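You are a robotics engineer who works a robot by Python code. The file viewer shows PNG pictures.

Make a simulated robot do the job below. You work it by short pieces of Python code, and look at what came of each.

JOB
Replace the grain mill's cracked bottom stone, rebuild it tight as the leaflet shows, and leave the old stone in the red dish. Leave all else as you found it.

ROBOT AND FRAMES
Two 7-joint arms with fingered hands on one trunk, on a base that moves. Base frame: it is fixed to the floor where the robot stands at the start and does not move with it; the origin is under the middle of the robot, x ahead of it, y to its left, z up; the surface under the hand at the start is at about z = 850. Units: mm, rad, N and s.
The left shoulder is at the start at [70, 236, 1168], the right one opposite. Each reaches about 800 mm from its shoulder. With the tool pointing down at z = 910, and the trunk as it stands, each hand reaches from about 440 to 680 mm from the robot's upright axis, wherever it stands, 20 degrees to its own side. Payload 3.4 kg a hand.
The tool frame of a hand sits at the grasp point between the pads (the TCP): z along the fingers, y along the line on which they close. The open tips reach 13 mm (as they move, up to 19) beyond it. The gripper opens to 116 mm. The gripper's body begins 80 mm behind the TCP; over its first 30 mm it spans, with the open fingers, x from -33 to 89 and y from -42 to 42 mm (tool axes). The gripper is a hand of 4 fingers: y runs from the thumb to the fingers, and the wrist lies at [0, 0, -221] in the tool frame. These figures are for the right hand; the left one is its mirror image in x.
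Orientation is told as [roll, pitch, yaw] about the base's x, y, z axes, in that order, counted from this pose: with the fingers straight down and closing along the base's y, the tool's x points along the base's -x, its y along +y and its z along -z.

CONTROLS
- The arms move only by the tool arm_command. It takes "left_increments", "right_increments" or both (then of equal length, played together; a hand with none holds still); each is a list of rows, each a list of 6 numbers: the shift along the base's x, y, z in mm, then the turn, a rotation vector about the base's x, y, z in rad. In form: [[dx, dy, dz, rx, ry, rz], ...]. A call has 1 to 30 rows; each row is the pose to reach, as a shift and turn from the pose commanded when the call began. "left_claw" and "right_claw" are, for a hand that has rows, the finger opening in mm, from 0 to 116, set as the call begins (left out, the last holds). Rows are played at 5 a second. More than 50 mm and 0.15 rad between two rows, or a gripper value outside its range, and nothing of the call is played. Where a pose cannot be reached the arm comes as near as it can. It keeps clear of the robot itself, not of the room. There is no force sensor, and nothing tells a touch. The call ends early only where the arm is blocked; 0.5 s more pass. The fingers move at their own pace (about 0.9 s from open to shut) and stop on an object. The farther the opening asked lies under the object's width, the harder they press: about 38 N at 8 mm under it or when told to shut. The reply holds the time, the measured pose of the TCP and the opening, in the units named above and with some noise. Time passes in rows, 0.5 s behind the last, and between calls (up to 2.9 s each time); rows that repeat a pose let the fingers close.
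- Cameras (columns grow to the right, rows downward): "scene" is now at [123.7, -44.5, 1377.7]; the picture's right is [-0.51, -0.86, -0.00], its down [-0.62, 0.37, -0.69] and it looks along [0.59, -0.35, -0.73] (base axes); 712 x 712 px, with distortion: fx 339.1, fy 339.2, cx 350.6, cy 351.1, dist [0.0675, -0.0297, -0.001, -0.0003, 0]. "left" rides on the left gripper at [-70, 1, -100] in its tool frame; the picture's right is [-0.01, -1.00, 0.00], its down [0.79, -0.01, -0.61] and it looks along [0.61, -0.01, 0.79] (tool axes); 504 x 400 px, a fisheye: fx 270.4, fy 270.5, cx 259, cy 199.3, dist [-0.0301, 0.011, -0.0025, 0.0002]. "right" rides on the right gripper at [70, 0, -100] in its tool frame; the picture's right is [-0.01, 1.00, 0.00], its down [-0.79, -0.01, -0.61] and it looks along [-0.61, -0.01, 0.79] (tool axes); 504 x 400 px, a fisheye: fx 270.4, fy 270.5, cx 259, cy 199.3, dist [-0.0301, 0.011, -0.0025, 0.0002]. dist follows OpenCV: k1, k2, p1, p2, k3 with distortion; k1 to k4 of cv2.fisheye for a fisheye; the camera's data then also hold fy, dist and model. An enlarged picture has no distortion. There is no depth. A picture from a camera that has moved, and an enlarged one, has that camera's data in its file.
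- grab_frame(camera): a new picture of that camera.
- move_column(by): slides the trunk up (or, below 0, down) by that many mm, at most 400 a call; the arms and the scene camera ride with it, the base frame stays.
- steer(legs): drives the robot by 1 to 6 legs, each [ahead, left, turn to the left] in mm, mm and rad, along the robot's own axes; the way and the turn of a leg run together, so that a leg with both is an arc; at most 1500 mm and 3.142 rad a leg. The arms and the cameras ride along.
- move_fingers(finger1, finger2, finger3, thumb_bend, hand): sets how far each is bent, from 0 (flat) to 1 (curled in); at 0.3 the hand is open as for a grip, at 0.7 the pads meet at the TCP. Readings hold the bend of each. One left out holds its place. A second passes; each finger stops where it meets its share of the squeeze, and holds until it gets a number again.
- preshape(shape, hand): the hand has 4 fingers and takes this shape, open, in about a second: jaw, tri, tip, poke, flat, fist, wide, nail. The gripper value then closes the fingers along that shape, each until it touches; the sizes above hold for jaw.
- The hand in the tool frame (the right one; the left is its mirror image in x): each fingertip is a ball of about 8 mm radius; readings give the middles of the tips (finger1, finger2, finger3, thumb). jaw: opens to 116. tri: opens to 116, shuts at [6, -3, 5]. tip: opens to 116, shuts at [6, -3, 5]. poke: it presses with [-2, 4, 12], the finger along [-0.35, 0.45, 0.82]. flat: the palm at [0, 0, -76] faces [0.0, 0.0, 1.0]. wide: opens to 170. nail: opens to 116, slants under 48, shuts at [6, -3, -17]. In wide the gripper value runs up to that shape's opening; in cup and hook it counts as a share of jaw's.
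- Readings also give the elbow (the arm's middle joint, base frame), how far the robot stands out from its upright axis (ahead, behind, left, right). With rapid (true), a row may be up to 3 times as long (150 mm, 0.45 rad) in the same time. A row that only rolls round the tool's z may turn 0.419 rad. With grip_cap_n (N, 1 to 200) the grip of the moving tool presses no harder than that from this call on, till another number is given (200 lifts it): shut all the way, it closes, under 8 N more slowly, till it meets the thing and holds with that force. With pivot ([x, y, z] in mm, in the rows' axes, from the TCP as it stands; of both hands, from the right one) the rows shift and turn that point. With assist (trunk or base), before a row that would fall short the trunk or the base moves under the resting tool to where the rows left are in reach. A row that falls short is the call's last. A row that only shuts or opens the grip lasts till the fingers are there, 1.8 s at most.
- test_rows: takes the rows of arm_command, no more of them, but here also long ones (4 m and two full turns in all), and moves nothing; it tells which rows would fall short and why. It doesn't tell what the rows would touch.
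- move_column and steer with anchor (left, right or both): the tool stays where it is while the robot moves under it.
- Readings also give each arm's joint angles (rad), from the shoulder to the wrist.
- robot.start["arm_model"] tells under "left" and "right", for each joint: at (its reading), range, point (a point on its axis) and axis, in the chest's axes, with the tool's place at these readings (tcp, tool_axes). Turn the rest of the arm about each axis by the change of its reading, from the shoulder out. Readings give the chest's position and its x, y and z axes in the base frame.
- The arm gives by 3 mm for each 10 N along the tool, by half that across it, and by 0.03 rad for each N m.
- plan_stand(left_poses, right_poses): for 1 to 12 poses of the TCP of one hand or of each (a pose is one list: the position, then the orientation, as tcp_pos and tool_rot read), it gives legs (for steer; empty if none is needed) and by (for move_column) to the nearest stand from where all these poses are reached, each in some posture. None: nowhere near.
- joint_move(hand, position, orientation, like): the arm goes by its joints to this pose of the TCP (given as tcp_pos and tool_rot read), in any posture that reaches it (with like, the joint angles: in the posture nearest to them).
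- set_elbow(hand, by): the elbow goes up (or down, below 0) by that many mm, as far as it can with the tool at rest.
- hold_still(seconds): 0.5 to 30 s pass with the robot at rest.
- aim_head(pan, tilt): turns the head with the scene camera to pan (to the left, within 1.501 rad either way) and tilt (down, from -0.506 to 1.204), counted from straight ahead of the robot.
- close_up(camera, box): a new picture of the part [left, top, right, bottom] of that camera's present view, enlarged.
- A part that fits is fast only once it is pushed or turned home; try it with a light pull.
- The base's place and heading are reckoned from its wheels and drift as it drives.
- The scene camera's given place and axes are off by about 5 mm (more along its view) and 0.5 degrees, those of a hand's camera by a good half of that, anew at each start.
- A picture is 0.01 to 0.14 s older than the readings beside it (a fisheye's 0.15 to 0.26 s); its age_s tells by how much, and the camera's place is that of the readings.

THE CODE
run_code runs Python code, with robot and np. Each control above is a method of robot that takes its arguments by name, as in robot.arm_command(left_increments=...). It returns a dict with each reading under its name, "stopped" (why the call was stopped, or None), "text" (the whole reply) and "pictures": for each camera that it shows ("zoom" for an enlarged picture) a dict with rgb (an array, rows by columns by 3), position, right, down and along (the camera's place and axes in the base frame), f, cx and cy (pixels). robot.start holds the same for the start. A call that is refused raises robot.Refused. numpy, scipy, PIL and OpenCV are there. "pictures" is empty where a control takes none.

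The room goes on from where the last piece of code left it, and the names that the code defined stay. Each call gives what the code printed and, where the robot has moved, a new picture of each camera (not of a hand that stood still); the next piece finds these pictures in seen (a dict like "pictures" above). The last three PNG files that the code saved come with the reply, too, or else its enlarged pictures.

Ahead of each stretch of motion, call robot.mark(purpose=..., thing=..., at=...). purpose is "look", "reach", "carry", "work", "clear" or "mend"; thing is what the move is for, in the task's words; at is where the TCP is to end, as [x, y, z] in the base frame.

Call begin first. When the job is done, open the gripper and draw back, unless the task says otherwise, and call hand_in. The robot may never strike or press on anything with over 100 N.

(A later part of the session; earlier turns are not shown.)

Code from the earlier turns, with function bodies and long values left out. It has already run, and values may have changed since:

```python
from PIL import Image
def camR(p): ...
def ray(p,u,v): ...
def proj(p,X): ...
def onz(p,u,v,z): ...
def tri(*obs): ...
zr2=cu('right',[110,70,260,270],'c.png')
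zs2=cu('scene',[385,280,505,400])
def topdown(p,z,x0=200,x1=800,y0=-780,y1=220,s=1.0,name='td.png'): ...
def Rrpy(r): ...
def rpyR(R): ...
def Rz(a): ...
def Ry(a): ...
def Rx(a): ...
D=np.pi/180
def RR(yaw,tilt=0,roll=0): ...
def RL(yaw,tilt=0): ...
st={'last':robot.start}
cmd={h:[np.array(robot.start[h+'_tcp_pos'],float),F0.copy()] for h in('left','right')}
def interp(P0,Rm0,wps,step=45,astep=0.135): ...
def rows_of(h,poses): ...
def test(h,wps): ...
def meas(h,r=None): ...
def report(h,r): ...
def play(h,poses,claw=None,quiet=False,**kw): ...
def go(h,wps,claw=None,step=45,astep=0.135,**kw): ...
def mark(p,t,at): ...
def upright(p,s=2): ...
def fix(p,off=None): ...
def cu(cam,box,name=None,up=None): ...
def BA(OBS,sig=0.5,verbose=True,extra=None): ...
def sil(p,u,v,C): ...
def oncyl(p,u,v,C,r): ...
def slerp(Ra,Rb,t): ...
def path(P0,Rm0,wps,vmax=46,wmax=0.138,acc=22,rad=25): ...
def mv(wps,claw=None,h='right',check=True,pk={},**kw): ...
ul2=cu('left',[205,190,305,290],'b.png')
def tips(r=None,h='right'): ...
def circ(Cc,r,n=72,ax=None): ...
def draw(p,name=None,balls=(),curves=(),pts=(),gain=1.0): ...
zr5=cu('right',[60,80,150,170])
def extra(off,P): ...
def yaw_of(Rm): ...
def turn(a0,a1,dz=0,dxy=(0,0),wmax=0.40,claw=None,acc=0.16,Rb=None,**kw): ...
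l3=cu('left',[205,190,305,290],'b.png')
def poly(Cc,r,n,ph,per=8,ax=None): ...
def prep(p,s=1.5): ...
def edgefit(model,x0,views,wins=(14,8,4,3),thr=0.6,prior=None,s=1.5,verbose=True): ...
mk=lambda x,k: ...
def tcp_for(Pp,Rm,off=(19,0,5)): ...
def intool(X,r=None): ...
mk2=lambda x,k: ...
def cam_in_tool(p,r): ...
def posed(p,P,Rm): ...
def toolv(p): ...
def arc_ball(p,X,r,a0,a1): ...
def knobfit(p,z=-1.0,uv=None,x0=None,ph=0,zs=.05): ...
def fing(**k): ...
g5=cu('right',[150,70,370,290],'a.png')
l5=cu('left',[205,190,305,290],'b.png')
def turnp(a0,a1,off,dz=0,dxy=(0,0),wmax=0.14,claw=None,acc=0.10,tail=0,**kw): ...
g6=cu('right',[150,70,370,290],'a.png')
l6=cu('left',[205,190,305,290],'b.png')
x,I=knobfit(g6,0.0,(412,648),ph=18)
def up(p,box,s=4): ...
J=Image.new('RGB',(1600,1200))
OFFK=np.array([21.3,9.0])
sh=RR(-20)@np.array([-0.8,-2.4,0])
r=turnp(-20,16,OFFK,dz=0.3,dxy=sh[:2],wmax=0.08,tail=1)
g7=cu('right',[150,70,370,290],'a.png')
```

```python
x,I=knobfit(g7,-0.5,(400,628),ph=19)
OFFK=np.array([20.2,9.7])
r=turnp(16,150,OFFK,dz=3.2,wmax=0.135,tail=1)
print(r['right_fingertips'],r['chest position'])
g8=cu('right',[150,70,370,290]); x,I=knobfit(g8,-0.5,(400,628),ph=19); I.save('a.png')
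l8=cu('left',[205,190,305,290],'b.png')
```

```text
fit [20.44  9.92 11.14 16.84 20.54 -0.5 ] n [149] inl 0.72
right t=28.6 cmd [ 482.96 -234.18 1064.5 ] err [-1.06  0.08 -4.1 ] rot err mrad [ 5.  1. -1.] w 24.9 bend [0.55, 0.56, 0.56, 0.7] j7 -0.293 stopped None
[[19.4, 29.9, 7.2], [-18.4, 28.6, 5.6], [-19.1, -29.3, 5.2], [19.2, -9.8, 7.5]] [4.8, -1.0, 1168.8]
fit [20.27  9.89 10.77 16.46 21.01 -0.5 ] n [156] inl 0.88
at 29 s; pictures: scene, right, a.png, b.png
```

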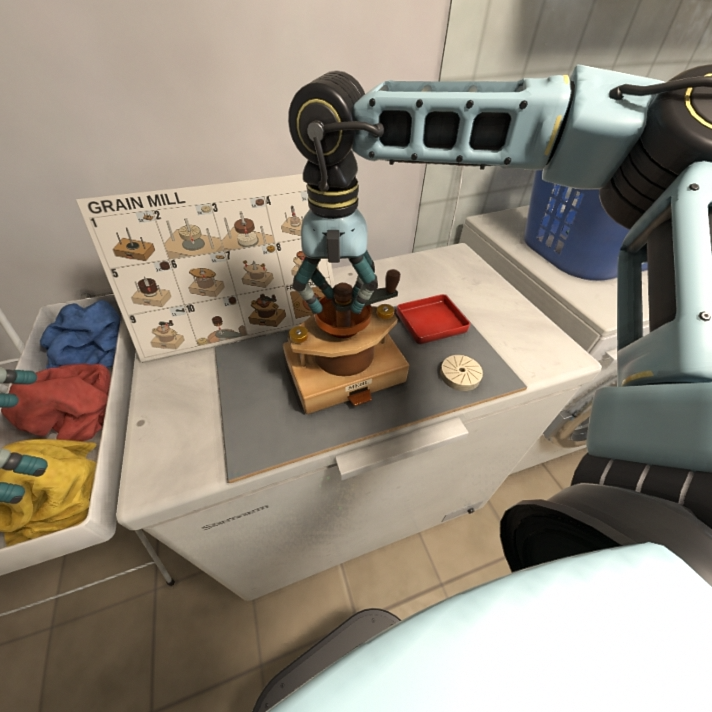

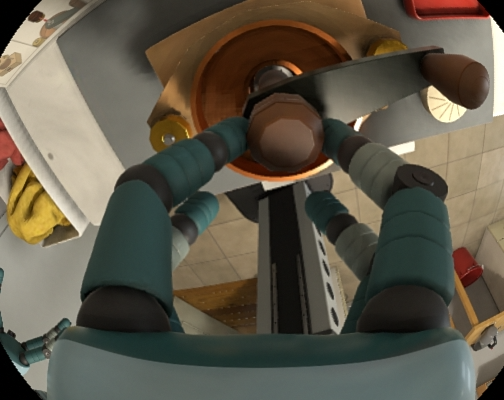

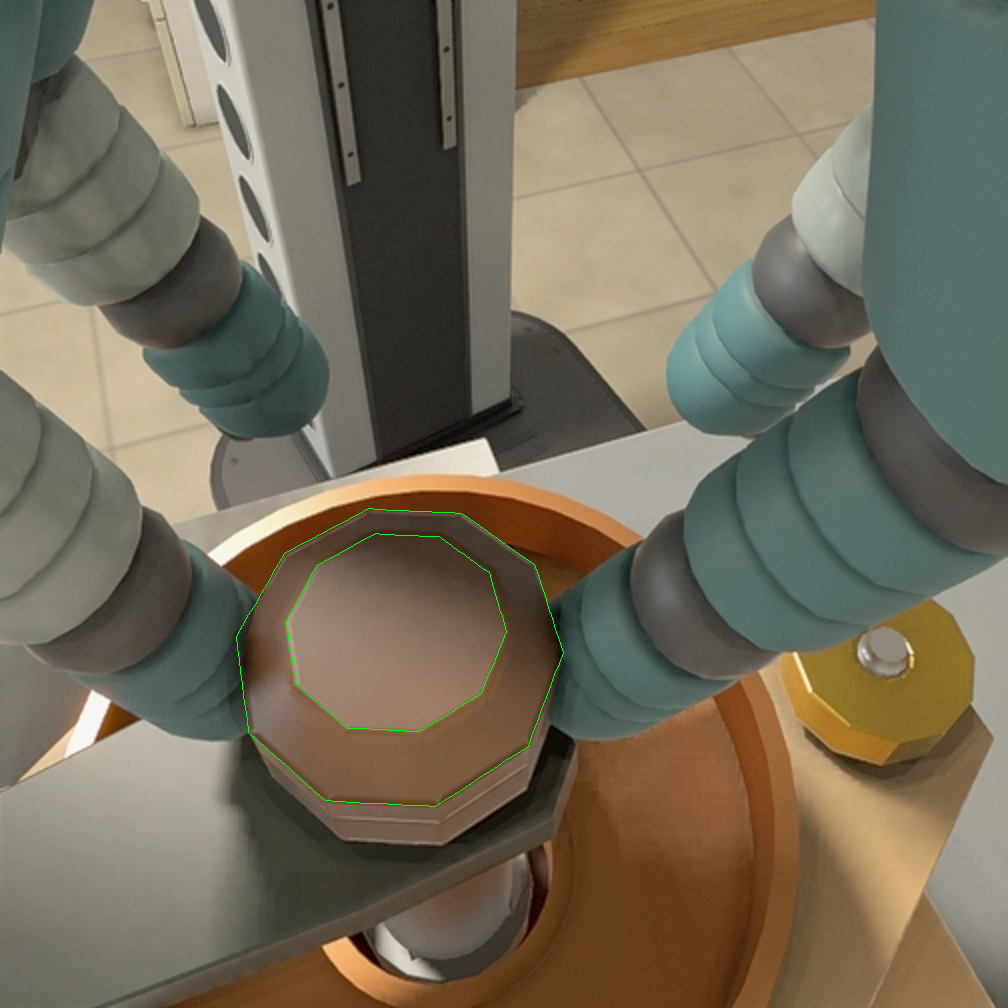

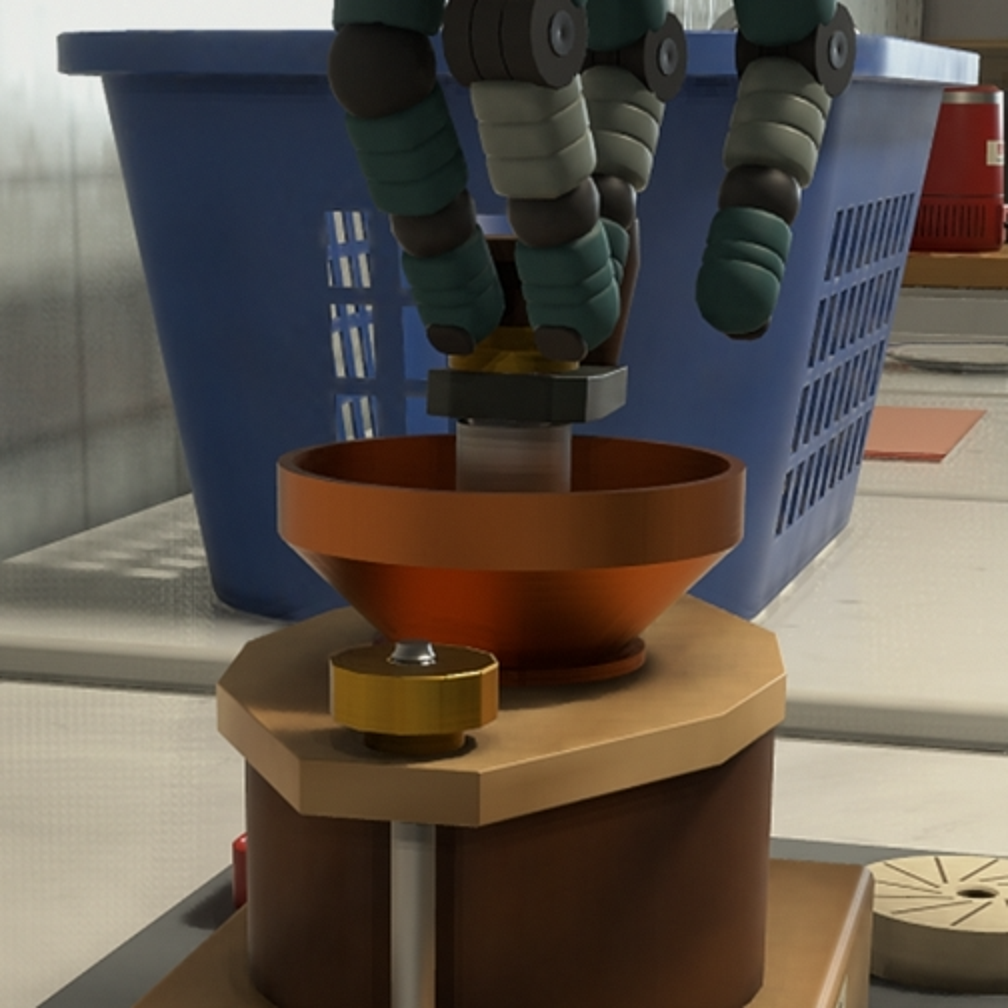

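```python
r=turnp(150,290,OFFK,dz=-2.5,wmax=0.14,tail=1)
print(r['right_fingertips'],r['chest position'])
g9=cu('right',[150,70,370,290]); x,I=knobfit(g9,-0.5,(400,628),ph=19); I.save('a.png')
l9=cu('left',[205,190,305,290],'b.png')
print(r['text'].split('\n')[15:17])
```

```text
right t=33.3 cmd [ 493.4  -274.98 1062.  ] err [-1.4   1.08 -1.1 ] rot err mrad [-1.  5. -2.] w 24.7 bend [0.55, 0.56, 0.56, 0.7] j7 -2.861 stopped None
[[19.4, 29.9, 7.2], [-18.4, 28.6, 5.6], [-19.1, -29.3, 5.2], [19.4, -9.9, 5.5]] [4.0, -0.1, 1166.5]
fit [19.8  10.15 11.49 16.51 20.51 -0.5 ] n [153] inl 0.89
['right_joint angles: [-0.878, 2.26, 1.007, 1.641, -1.155, 1.552, -2.861]', 'right_elbow: [227.9, -434.1, 1279.5]']
at 33 s; pictures: scene, right, a.png, b.png
```

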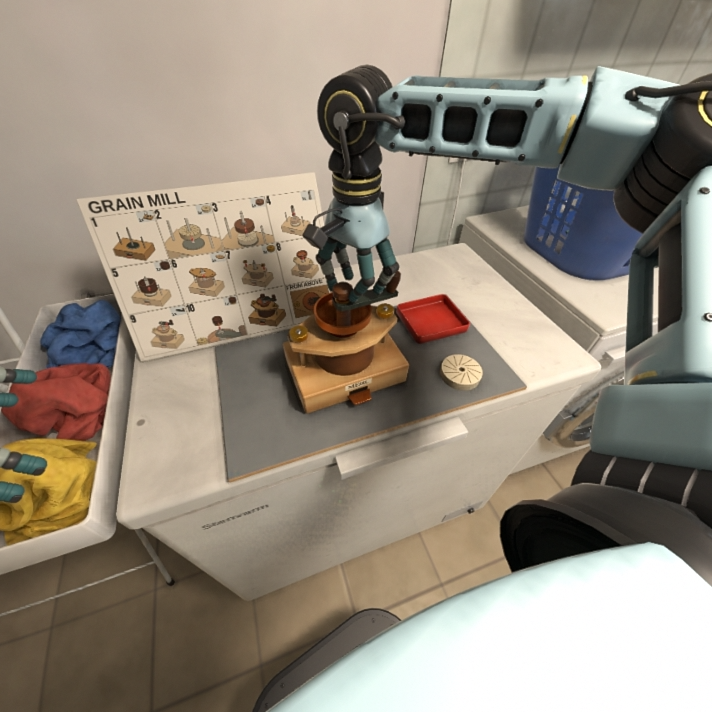

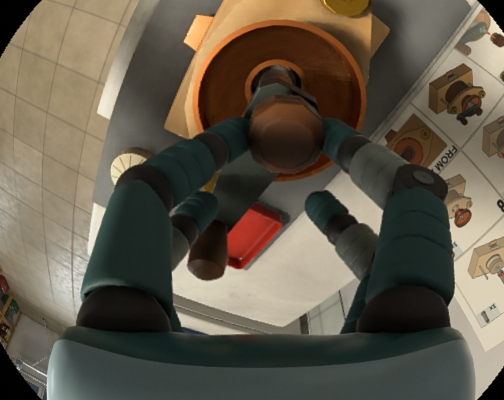

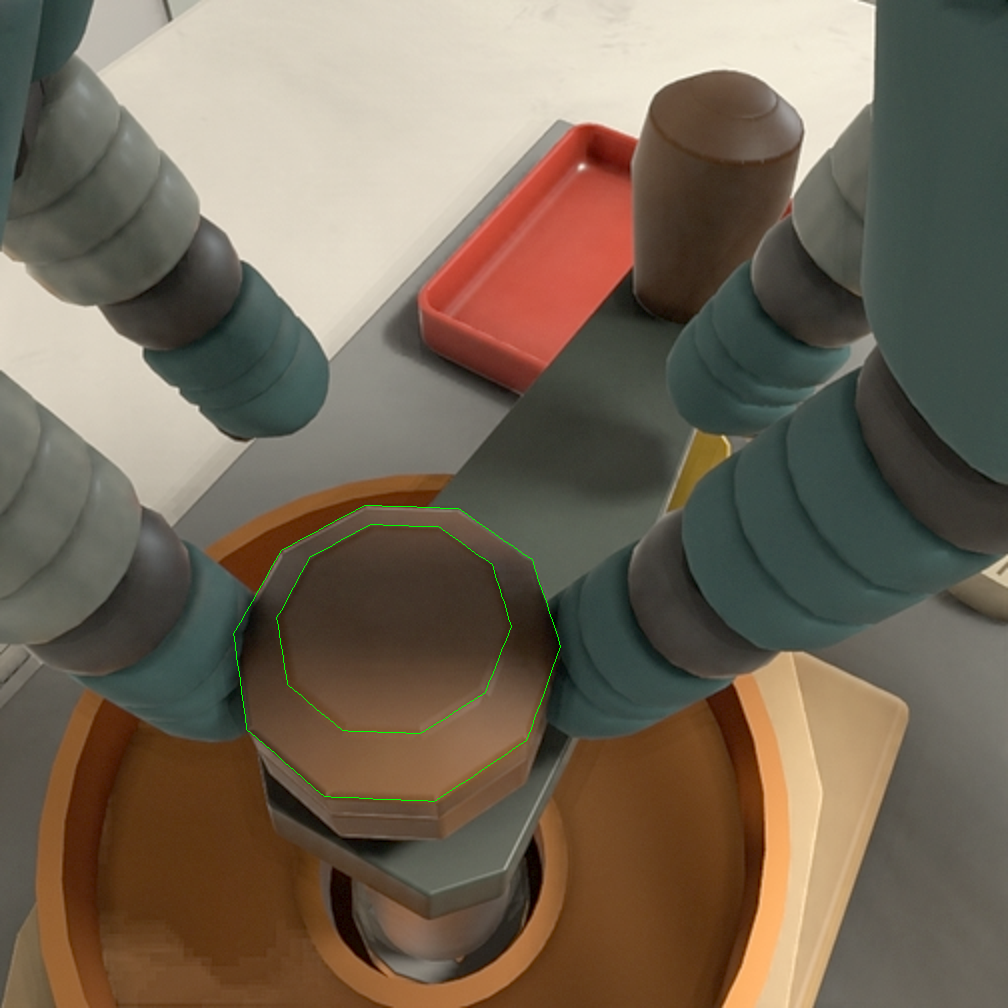

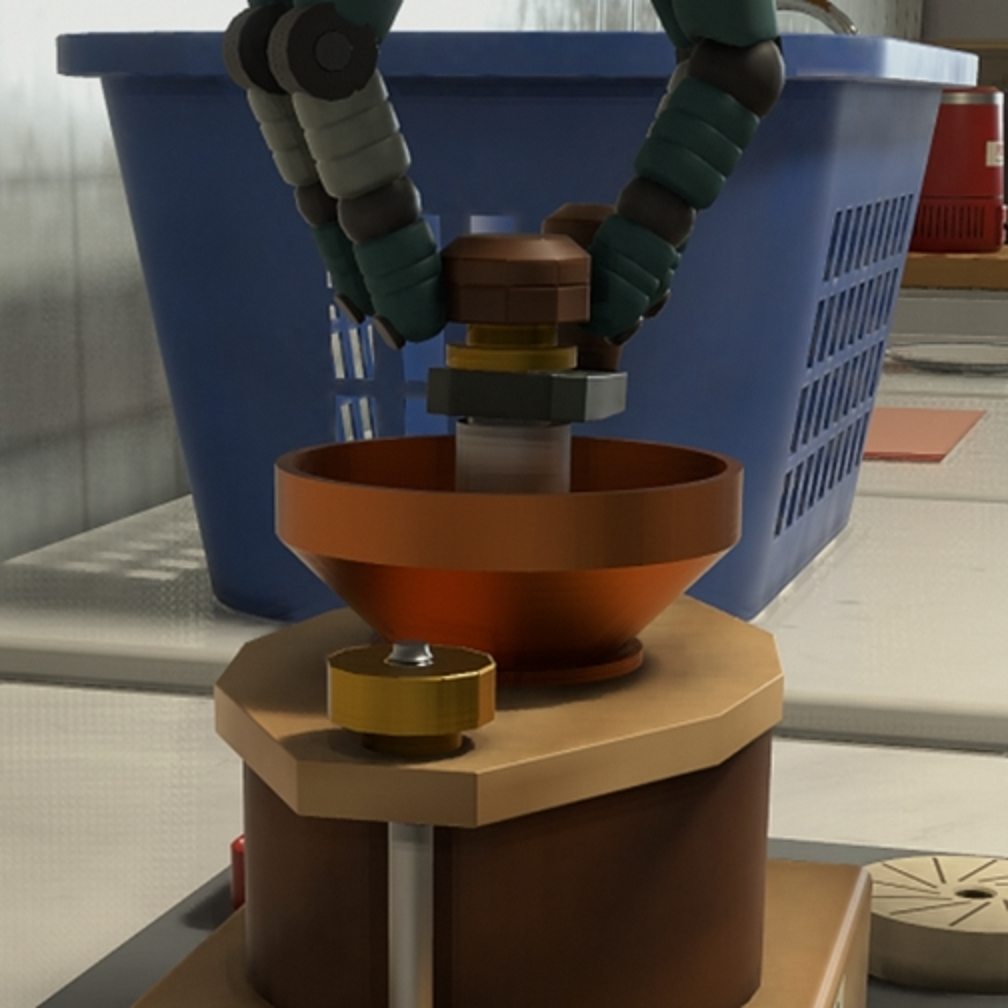

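```python
def roll(a0,a1,dz=0,dxy=(0,0),claw=None,lead=0,tail=0,wmax=0.41,acc=0.2,**kw):
    tot=abs(a1-a0)*D; s=np.linspace(0,tot,400); v=np.minimum(wmax,np.minimum(np.sqrt(.05**2+2*acc*s),np.sqrt(.04**2+2*acc*(tot-s))))
    T=np.r_[0,np.cumsum(2*np.diff(s)/(v[1:]+v[:-1]))]; n=int(np.ceil(T[-1])); fr=np.interp(np.linspace(0,T[-1],n+1)[1:],T,s)/tot
    P0=cmd['right'][0].copy()
    ps=[(P0+np.array([dxy[0],dxy[1],dz])*f,RR(a0+(a1-a0)*f)) for f in fr]
    return [(P0,RR(a0))]*lead+ps+[ps[-1]]*tail
A=cmd['right'][0]+RR(290)@np.array([19.9,10.0,0]); A[2]=1062.4; print(A)
r=robot.preshape(shape='jaw',hand='right'); st['last']=r
P0=cmd['right'][0].copy(); Rm=cmd['right'][1]
pre=[(P0+(A-P0)*.55,RR(288)),(A,RR(281))]
sv=cmd['right']; cmd['right']=[A,RR(281)]; ps=pre+roll(281,-44,tail=1); cmd['right']=sv
try:
    r=play('right',ps,claw=50)
except robot.Refused as e: print('refused',e)
g10=cu('right',[170,90,350,270]); I=draw(toolv(g10),gain=1.5); I.save('a.png')
l10=cu('left',[205,190,305,290],'b.png')
```

```text
[ 495.99 -252.86 1062.4 ]
right t=39.4 cmd [ 495.99 -252.86 1062.4 ] err [-0.19  1.56  1.3 ] rot err mrad [3. 4. 2.] w 49.4 bend [0.53, 0.53, 0.53, 0.53] j7 2.92 stopped None
at 39 s; pictures: scene, right, a.png, b.png
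```

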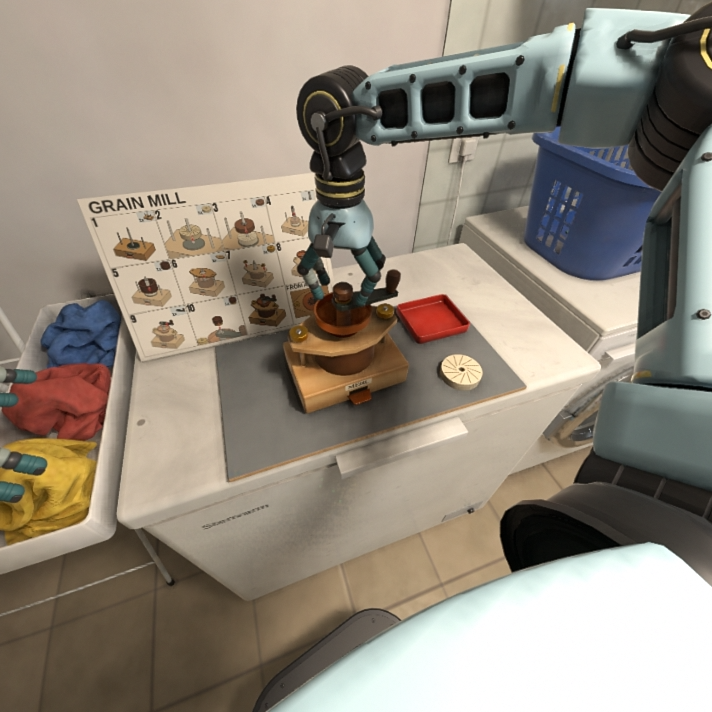

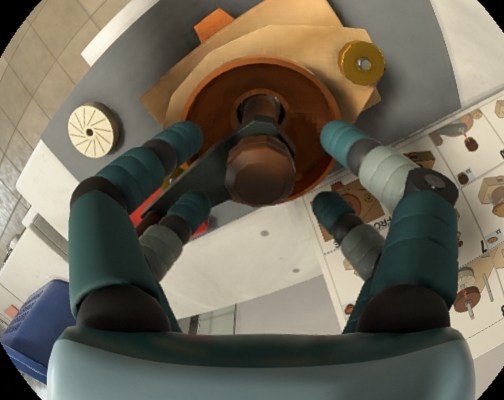

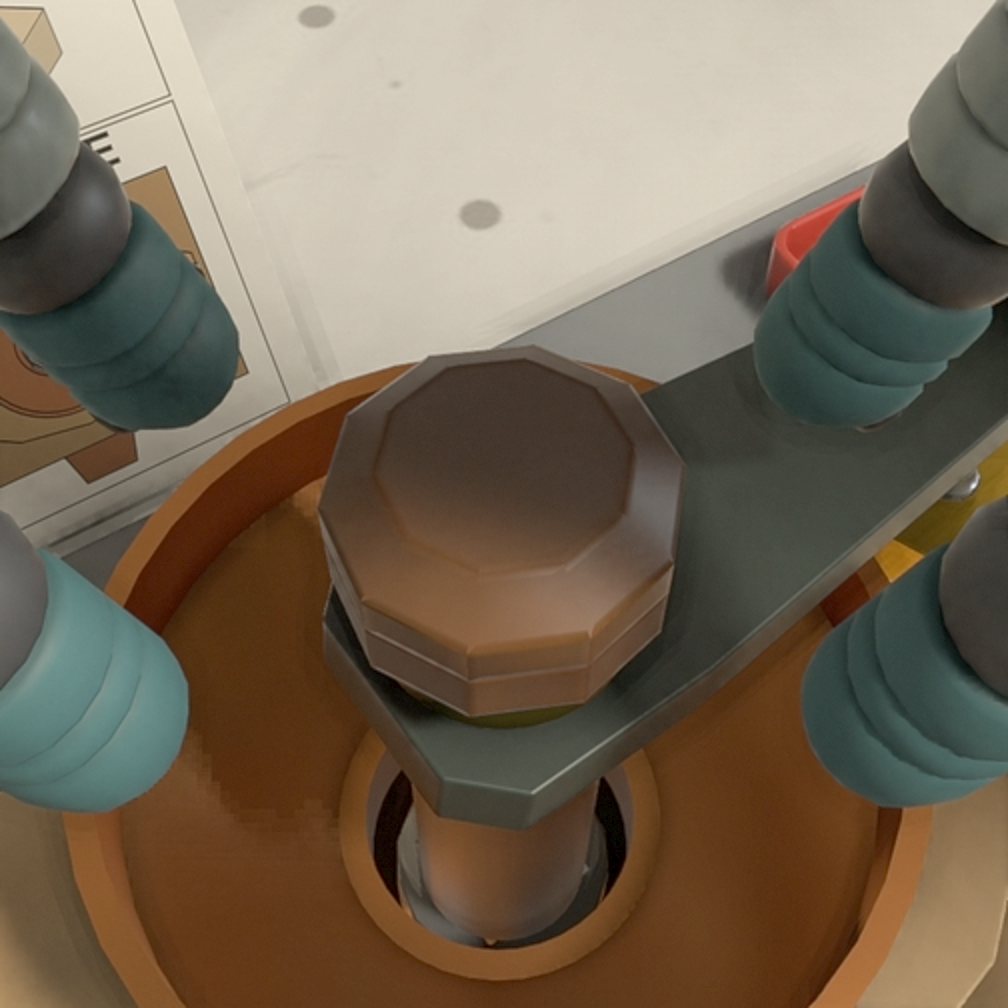

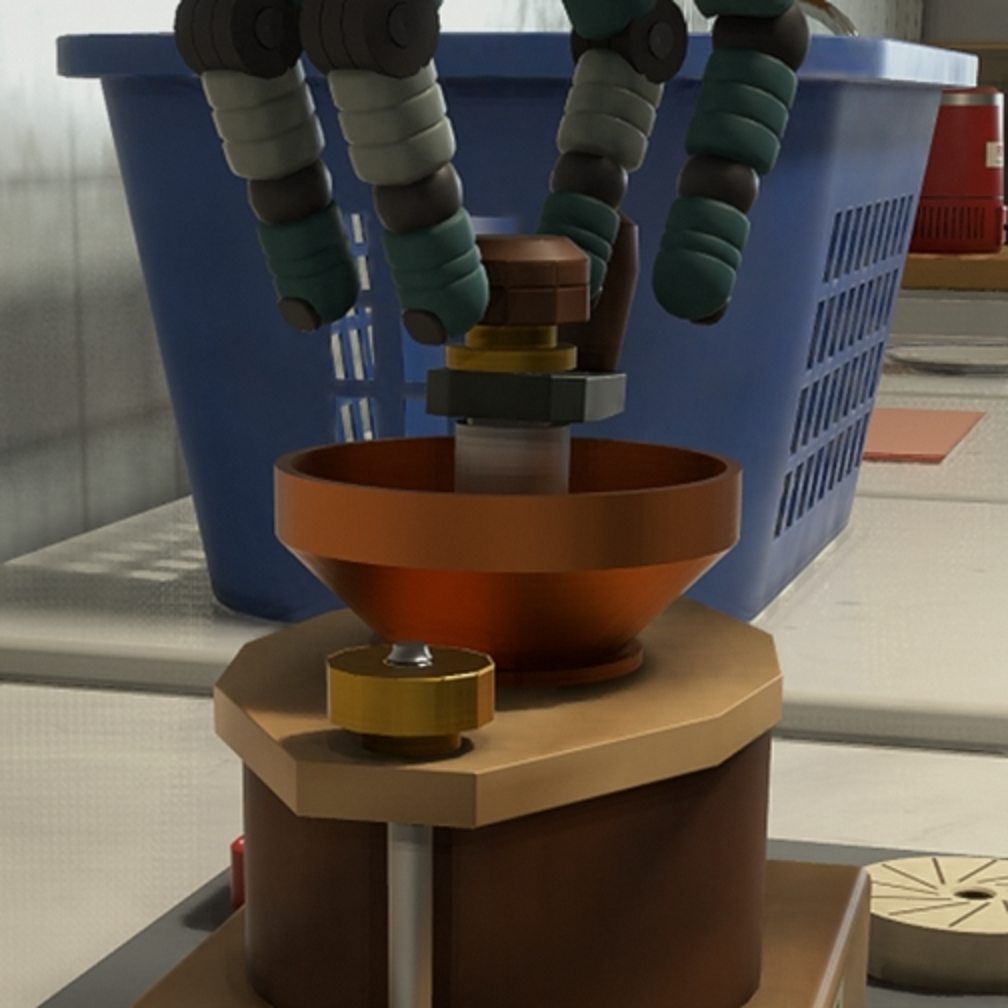

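```python
x,I=knobfit(g10,-0.2,(504,468),ph=10)
def knob_top(p):
    # silhouette top of the knob in the left camera against the plate as reference is read by eye; helper only crops
    return up(p,(380,170,680,450),3)
mark('work','crank knob',cmd['right'][0]+[0,0,3])
r=play('right',[tuple(cmd['right'])],claw=8,grip_cap_n=12); print(r['right_fingertips'])
ga=cu('right',[170,90,350,270]); xa,I=knobfit(ga,-0.2,(504,468),ph=10)
r=play('right',roll(-44,290,dz=2.6,tail=1)); print(r['right_fingertips'],r['chest position'])
g11=cu('right',[170,90,350,270]); x,I=knobfit(g11,-0.2,(504,468),ph=xa[4]); I.save('a.png')
l11=cu('left',[205,190,305,290],'b.png')
```

```text
fit [ 0.58 -0.69 11.36 16.29 10.31 -0.2 ] n [159] inl 0.87
right t=40.6 cmd [ 495.99 -252.86 1062.4 ] err [-0.59  1.86  0.9 ] rot err mrad [3. 4. 2.] w 10.9 bend [0.69, 0.68, 0.67, 0.67] j7 2.92 stopped None
[[19.1, 9.9, 2.7], [-18.7, 11.8, 3.8], [-19.5, -13.1, 3.8], [18.4, -10.1, 3.2]]
fit [-0.18 -0.31 11.4  16.35 10.43 -0.2 ] n [154] inl 0.88
right t=44.6 cmd [ 495.99 -252.86 1065.  ] err [-1.49  0.96 -0.3 ] rot err mrad [-2.  0.  2.] w 8.2 bend [0.67, 0.67, 0.67, 0.67] j7 -2.805 stopped None
[[18.9, 12.2, 4.9], [-19.1, 12.6, 4.5], [-18.9, -12.8, 4.8], [18.9, -11.1, 4.6]] [2.9, 0.6, 1170.1]
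fit [ 1.11 -0.27 10.77 16.05 20.88 -0.2 ] n [137] inl 0.67
at 45 s; pictures: scene, right, a.png, b.png
```

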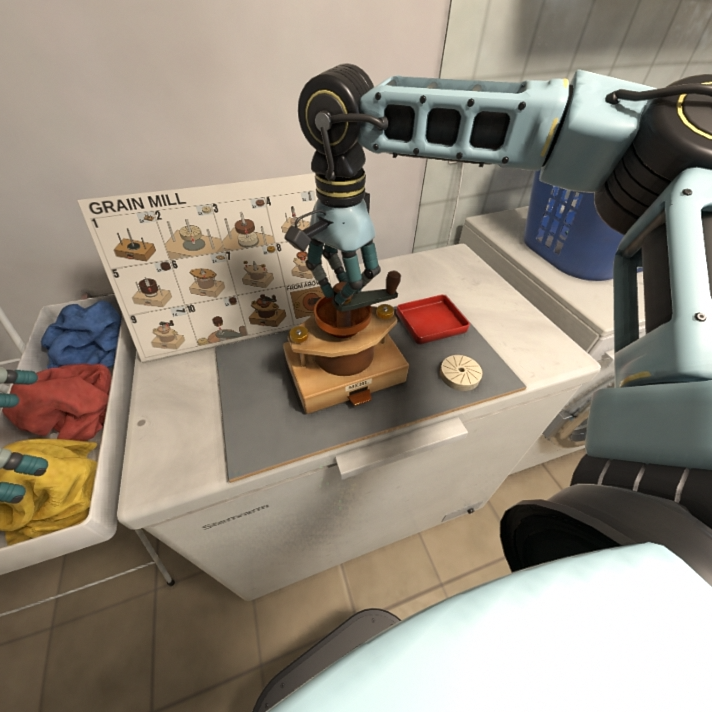

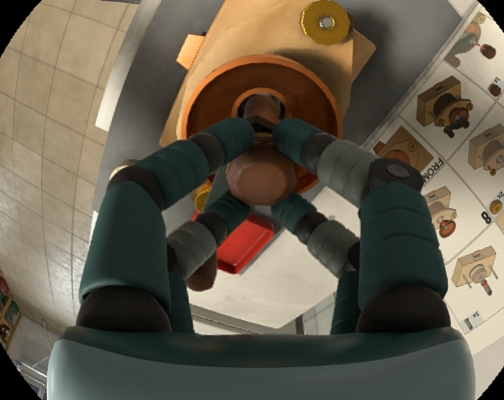

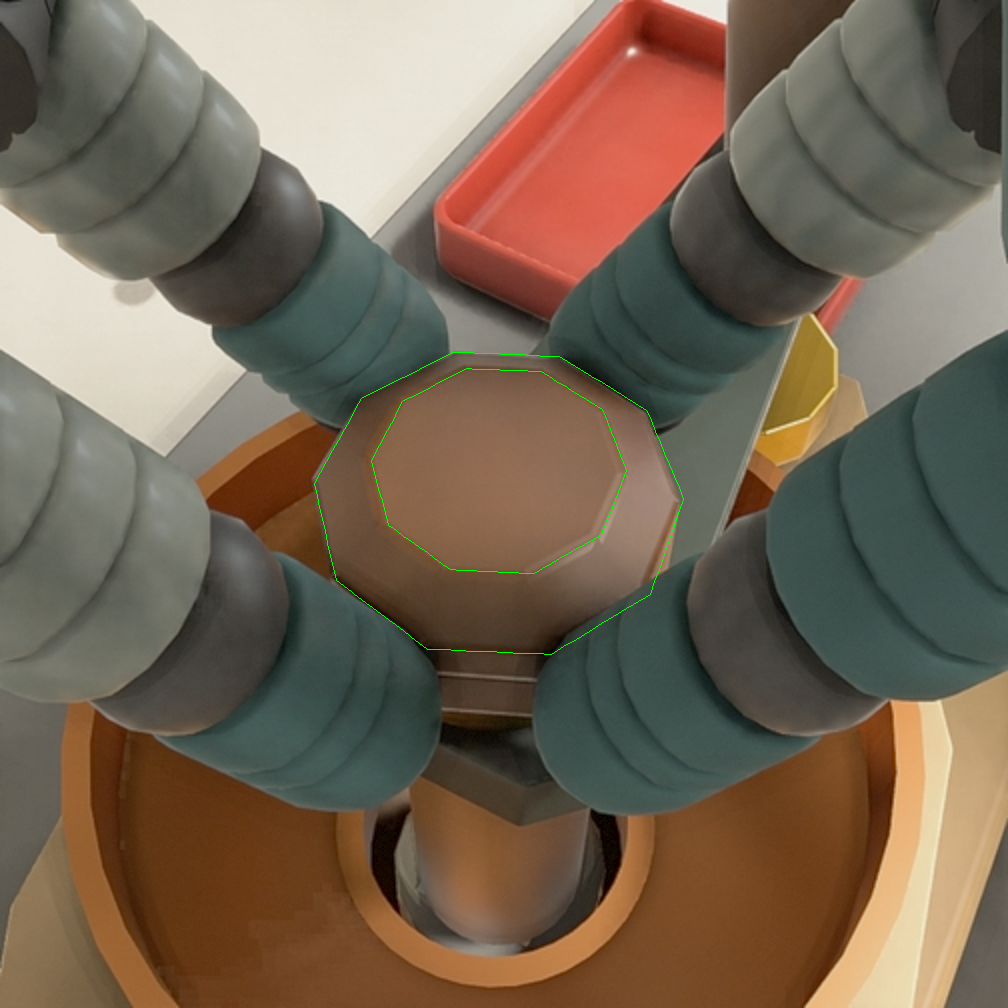

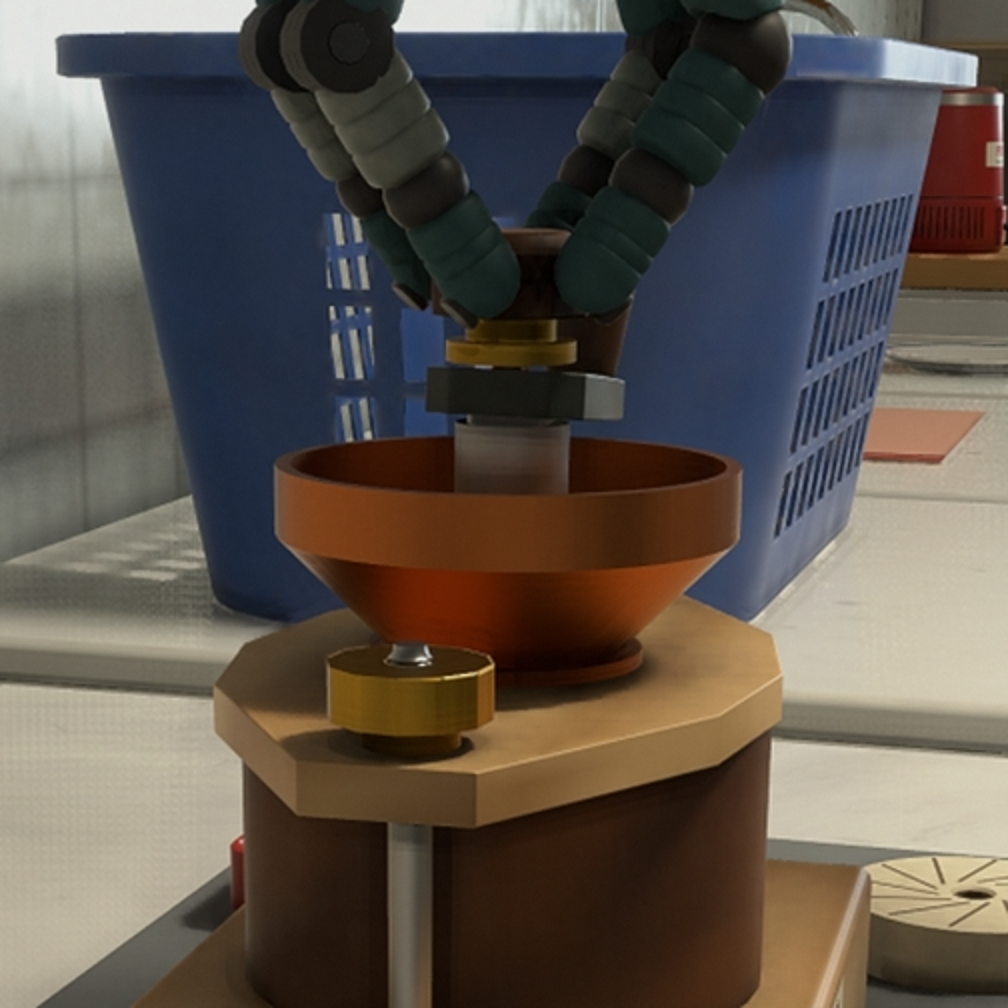

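```python
def yellow(p):
    a=p['rgb'].astype(float); R_,G_,B_=a[...,0],a[...,1],a[...,2]
    return (G_>0.62*R_)&(G_<0.97*R_)&(B_<0.45*G_)&(R_>45)
def washer_z(p):
    m=yellow(p); s=m[250:385,440:585]; w=s.sum(1); rows=np.where(w>60)[0]
    n=m[620:780,320:500].sum(1); nr=np.where(n>60)[0]
    return round(((nr.max()+620)-(rows.max()+250))*0.2,1)
print([washer_z(p) for p in (l3,l9,l10,l11)])
zb=1062.4; zprev=washer_z(l11); turns_knob=316+324
for k in range(3):
    zb+=1.2
    r=play('right',roll(290,-44,dz=zb-cmd['right'][0][2],lead=1),claw=28,quiet=True)
    r=play('right',roll(-44,290,dz=2.8,lead=1,tail=1),claw=8)
    turns_knob+=334
    l12=cu('left',[205,190,305,290]); z=washer_z(l12); print('rise',z-zprev,r['right_fingertips'])
    if z-zprev>1.9 or z-zprev<0.6: break
    zprev=z
Image.fromarray(l12['rgb']).save('b.png')
```

```text
[np.float64(71.8), np.float64(73.0), np.float64(73.0), np.float64(74.2)]
right t=54.4 cmd [ 495.99 -252.86 1066.4 ] err [-0.29  0.76 -2.4 ] rot err mrad [1. 3. 4.] w 10.6 bend [0.68, 0.71, 0.7, 0.67] j7 -2.805 stopped None
rise 1.3999999999999915 [[19.2, 11.5, 3.2], [-18.9, 7.7, 2.9], [-18.5, -10.4, 3.1], [19.8, -10.5, 3.3]]
right t=63.7 cmd [ 495.99 -252.86 1067.6 ] err [-0.99  0.66 -0.6 ] rot err mrad [-2.  2.  2.] w 9.3 bend [0.7, 0.69, 0.68, 0.67] j7 -2.813 stopped None
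rise 3.200000000000003 [[19.0, 9.5, 2.9], [-18.9, 10.8, 3.9], [-18.9, -10.6, 4.0], [19.0, -9.8, 3.0]]
at 64 s; pictures: scene, b.png
```

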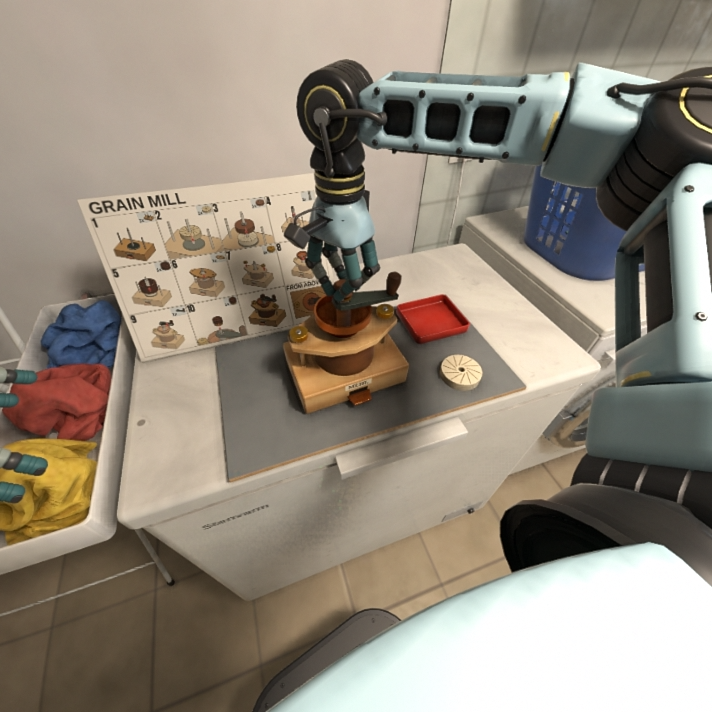

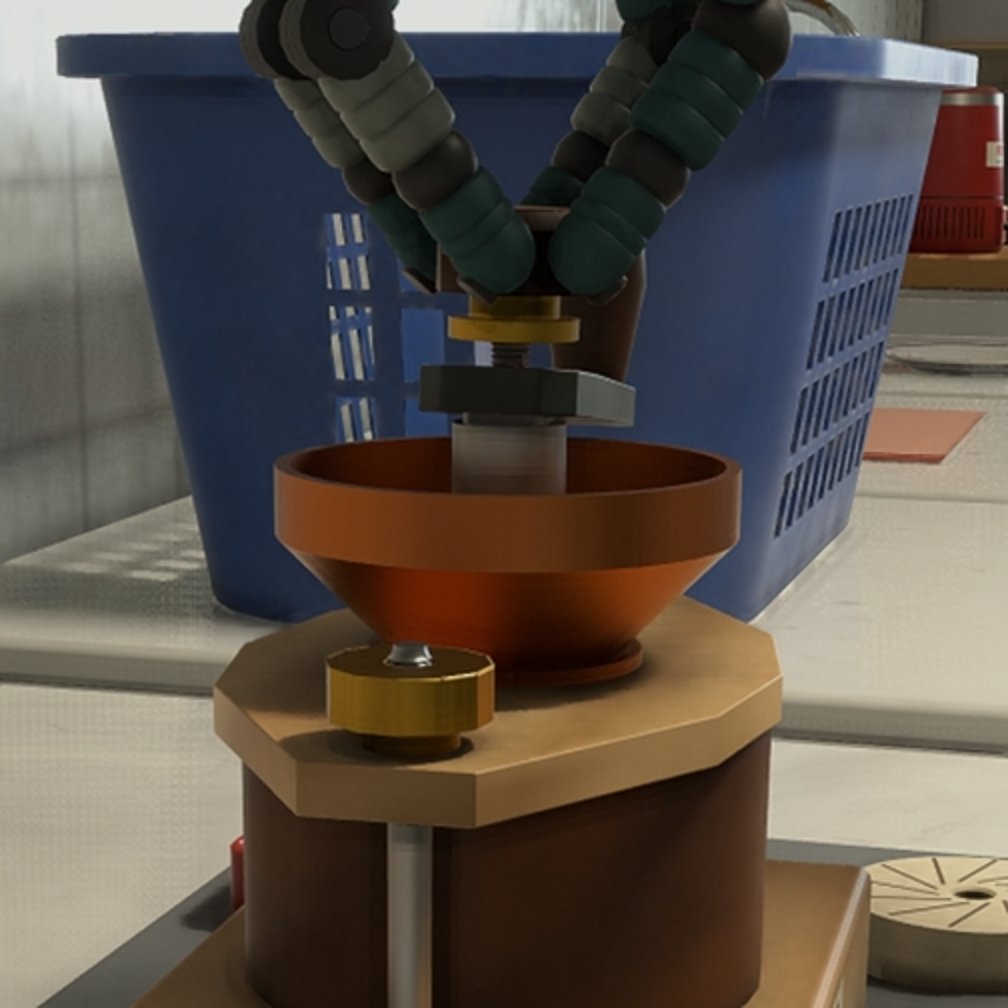

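```python
gk=cu('right',[170,90,350,270]); xk_free,I=knobfit(gk,-0.2,(500,468),ph=18)
s1=cu('scene',[200,455,260,515]); e1=cu('left',[170,55,230,115])
s2=cu('scene',[310,255,370,315])
e2=cu('left',[270,135,350,215]); s3=cu('scene',[495,360,555,420])
J=Image.new('RGB',(1720,1008)); J.paste(Image.fromarray(e1['rgb']),(0,0)); J.paste(Image.fromarray(s1['rgb']),(1008,0)); J.save('a.png')
e2=cu('left',[165,165,245,245])
J=Image.new('RGB',(1720,1008)); J.paste(Image.fromarray(e2['rgb']),(0,0)); J.paste(Image.fromarray(s3['rgb']),(1008,0)); J.save('b.png')
```

```text
fit [-0.06 -0.95 11.62 16.42 11.84 -0.2 ] n [139] inl 0.74
at 64 s; pictures: a.png, b.png
```

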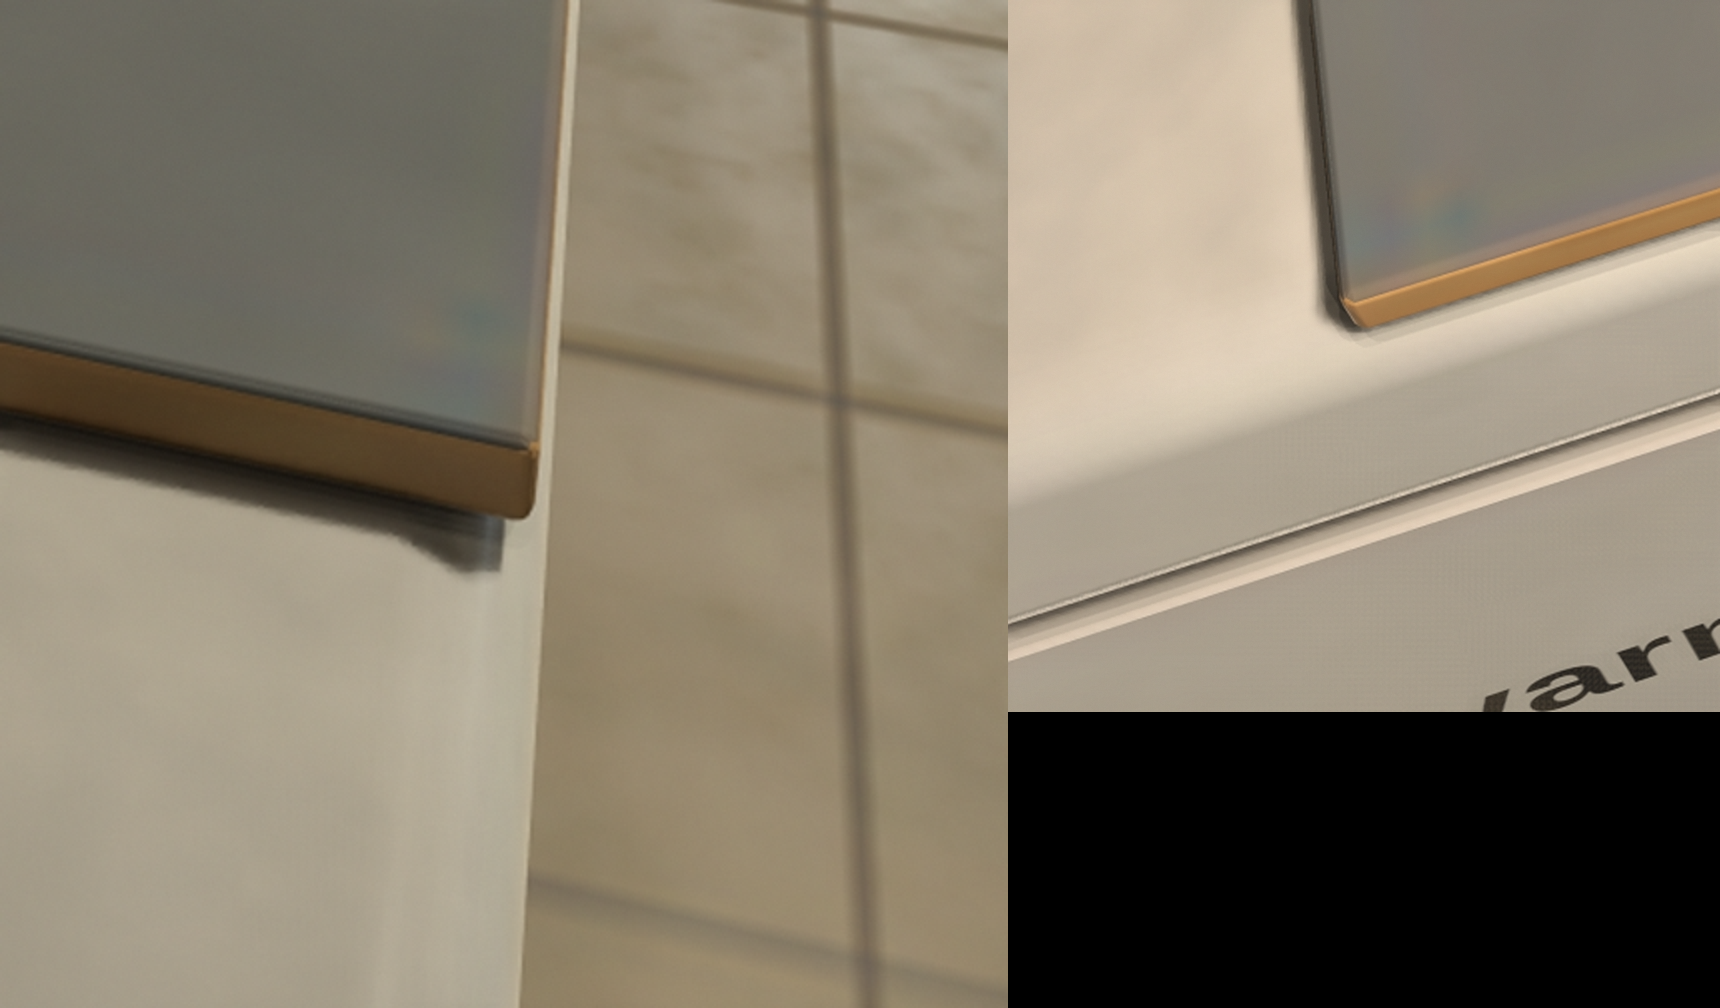

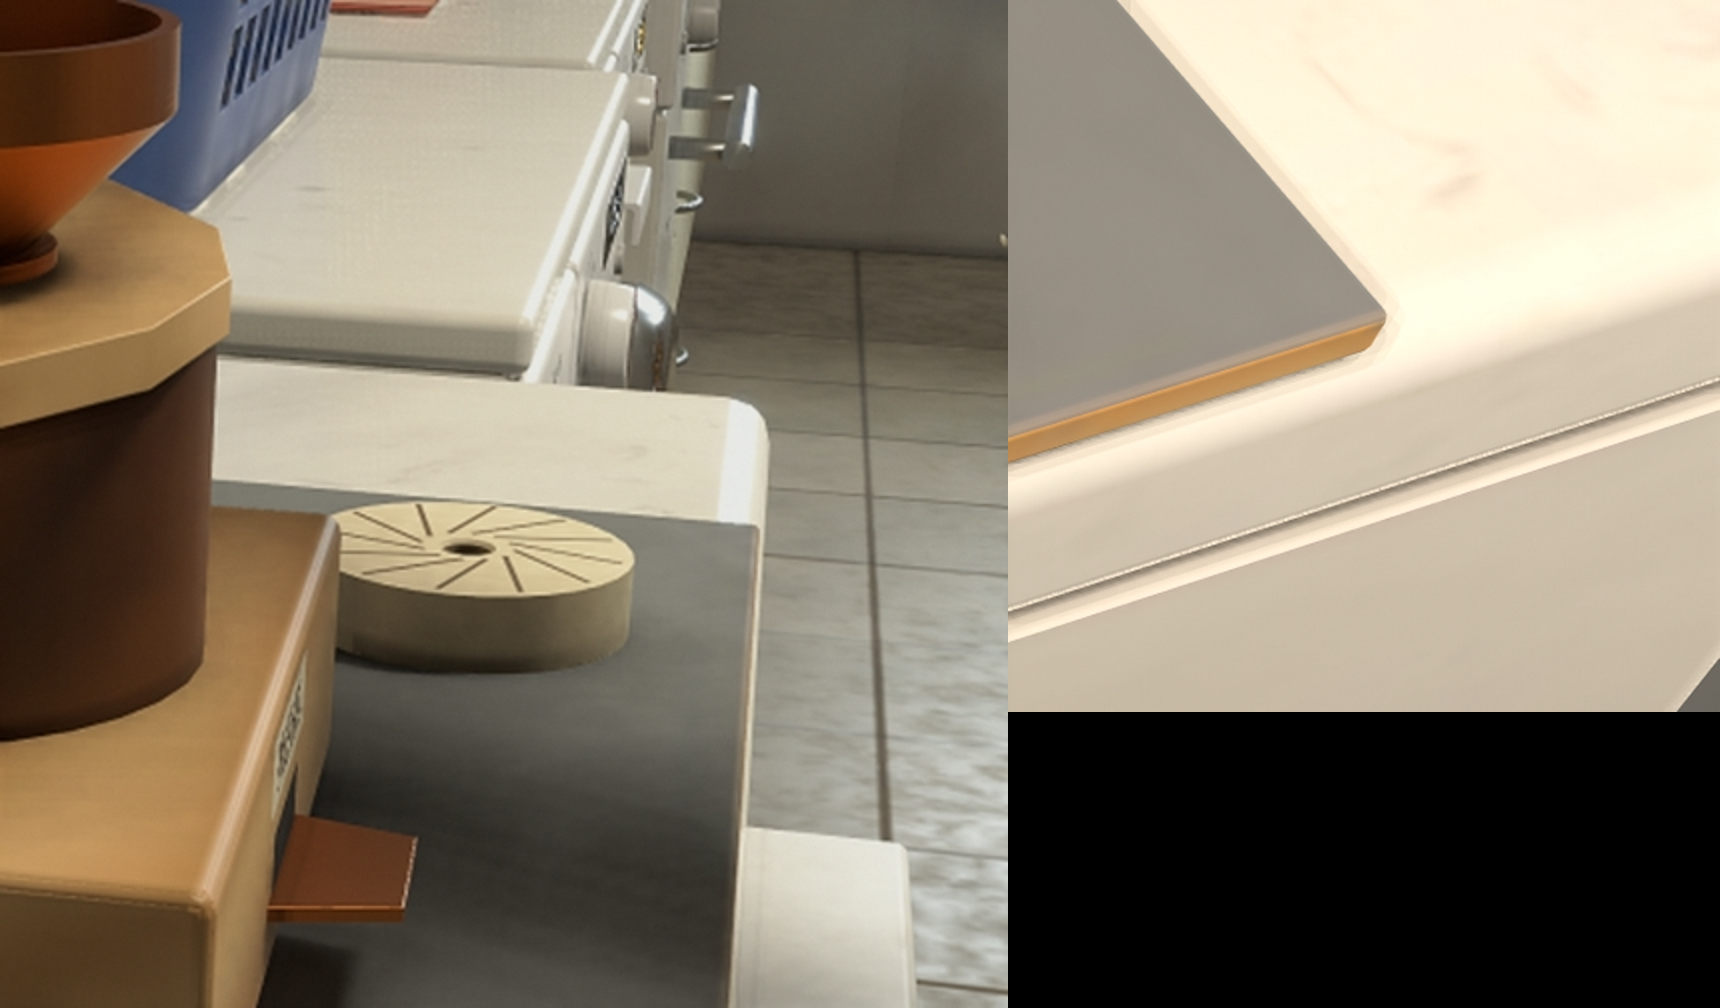

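```python
FLt=tri((fix(e1),527,443),(fix(s1),1349-1008,300)); FLb=tri((fix(e1),527,518),(fix(s1),1363-1008,328)); FRt=tri((fix(e2),755,524),(fix(s3),1385-1008,314))
print(FLt,FLb,FRt)
stc=tri((fix(e2),468,548),(fix(zs2),452,528),(fix(zr2),290,154),(fix(zr5),436,429))[0]; print(stc)
print(oncyl(e2,480,597,stc,38.3),oncyl(e2,480,672,stc,38.3),sil(e2,635,560,stc))
e=FLt[0]-FRt[0]; print(np.degrees(np.arctan2(e[0],e[1])),np.linalg.norm(e))
```

```text
(array([402.15,   5.32, 859.4 ]), [0.09, 0.09]) (array([401.73,   5.77, 851.24]), [0.17, 0.17]) (array([ 288.36, -531.11,  857.66]), [0.48, 0.48])
[ 370.86 -441.59  877.65]
[ 373.75 -403.4   876.66] [ 372.54 -403.33  859.28] (36.2, 876.5)
11.976571048137759 548.363940606139
at 64 s; pictures: none, as the robot has not moved
```

```python
O=np.array([495.5,-252.7]); HU=np.array([np.cos(12*D),-np.sin(12*D)]); HV=np.array([np.sin(12*D),np.cos(12*D)])
def uvz(u,v,z): return np.r_[O+u*HU+v*HV,z]
ZM=859.0; ZW=851.0
PK=uvz(-120,-72,879.6)
mark('carry','crank knob',PK)
P0=cmd['right'][0].copy()
r=mv([(P0+[0,0,22],RR(290),12,8),(uvz(-126,-72,1085),RR(258),None,50),(PK+[0,0,25],RR(258)),(PK,RR(258),9)])
gk2=cu('right',[170,90,350,270]); x,I=knobfit(gk2,-0.2,(500,468),ph=12); I.save('a.png')
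lk=cu('left',[165,165,245,245],'b.png')
```

```text
right t=66.5 cmd [ 363.15 -298.18  879.6 ] err [-0.85 -1.82  1.6 ] rot err mrad [-4. -0. -1.] w 9.9 bend [0.7, 0.69, 0.68, 0.67] j7 -2.072 stopped None
fit [-0.25 -1.05 10.97 16.29 10.75 -0.2 ] n [130] inl 0.71
at 67 s; pictures: scene, right, a.png, b.png
```

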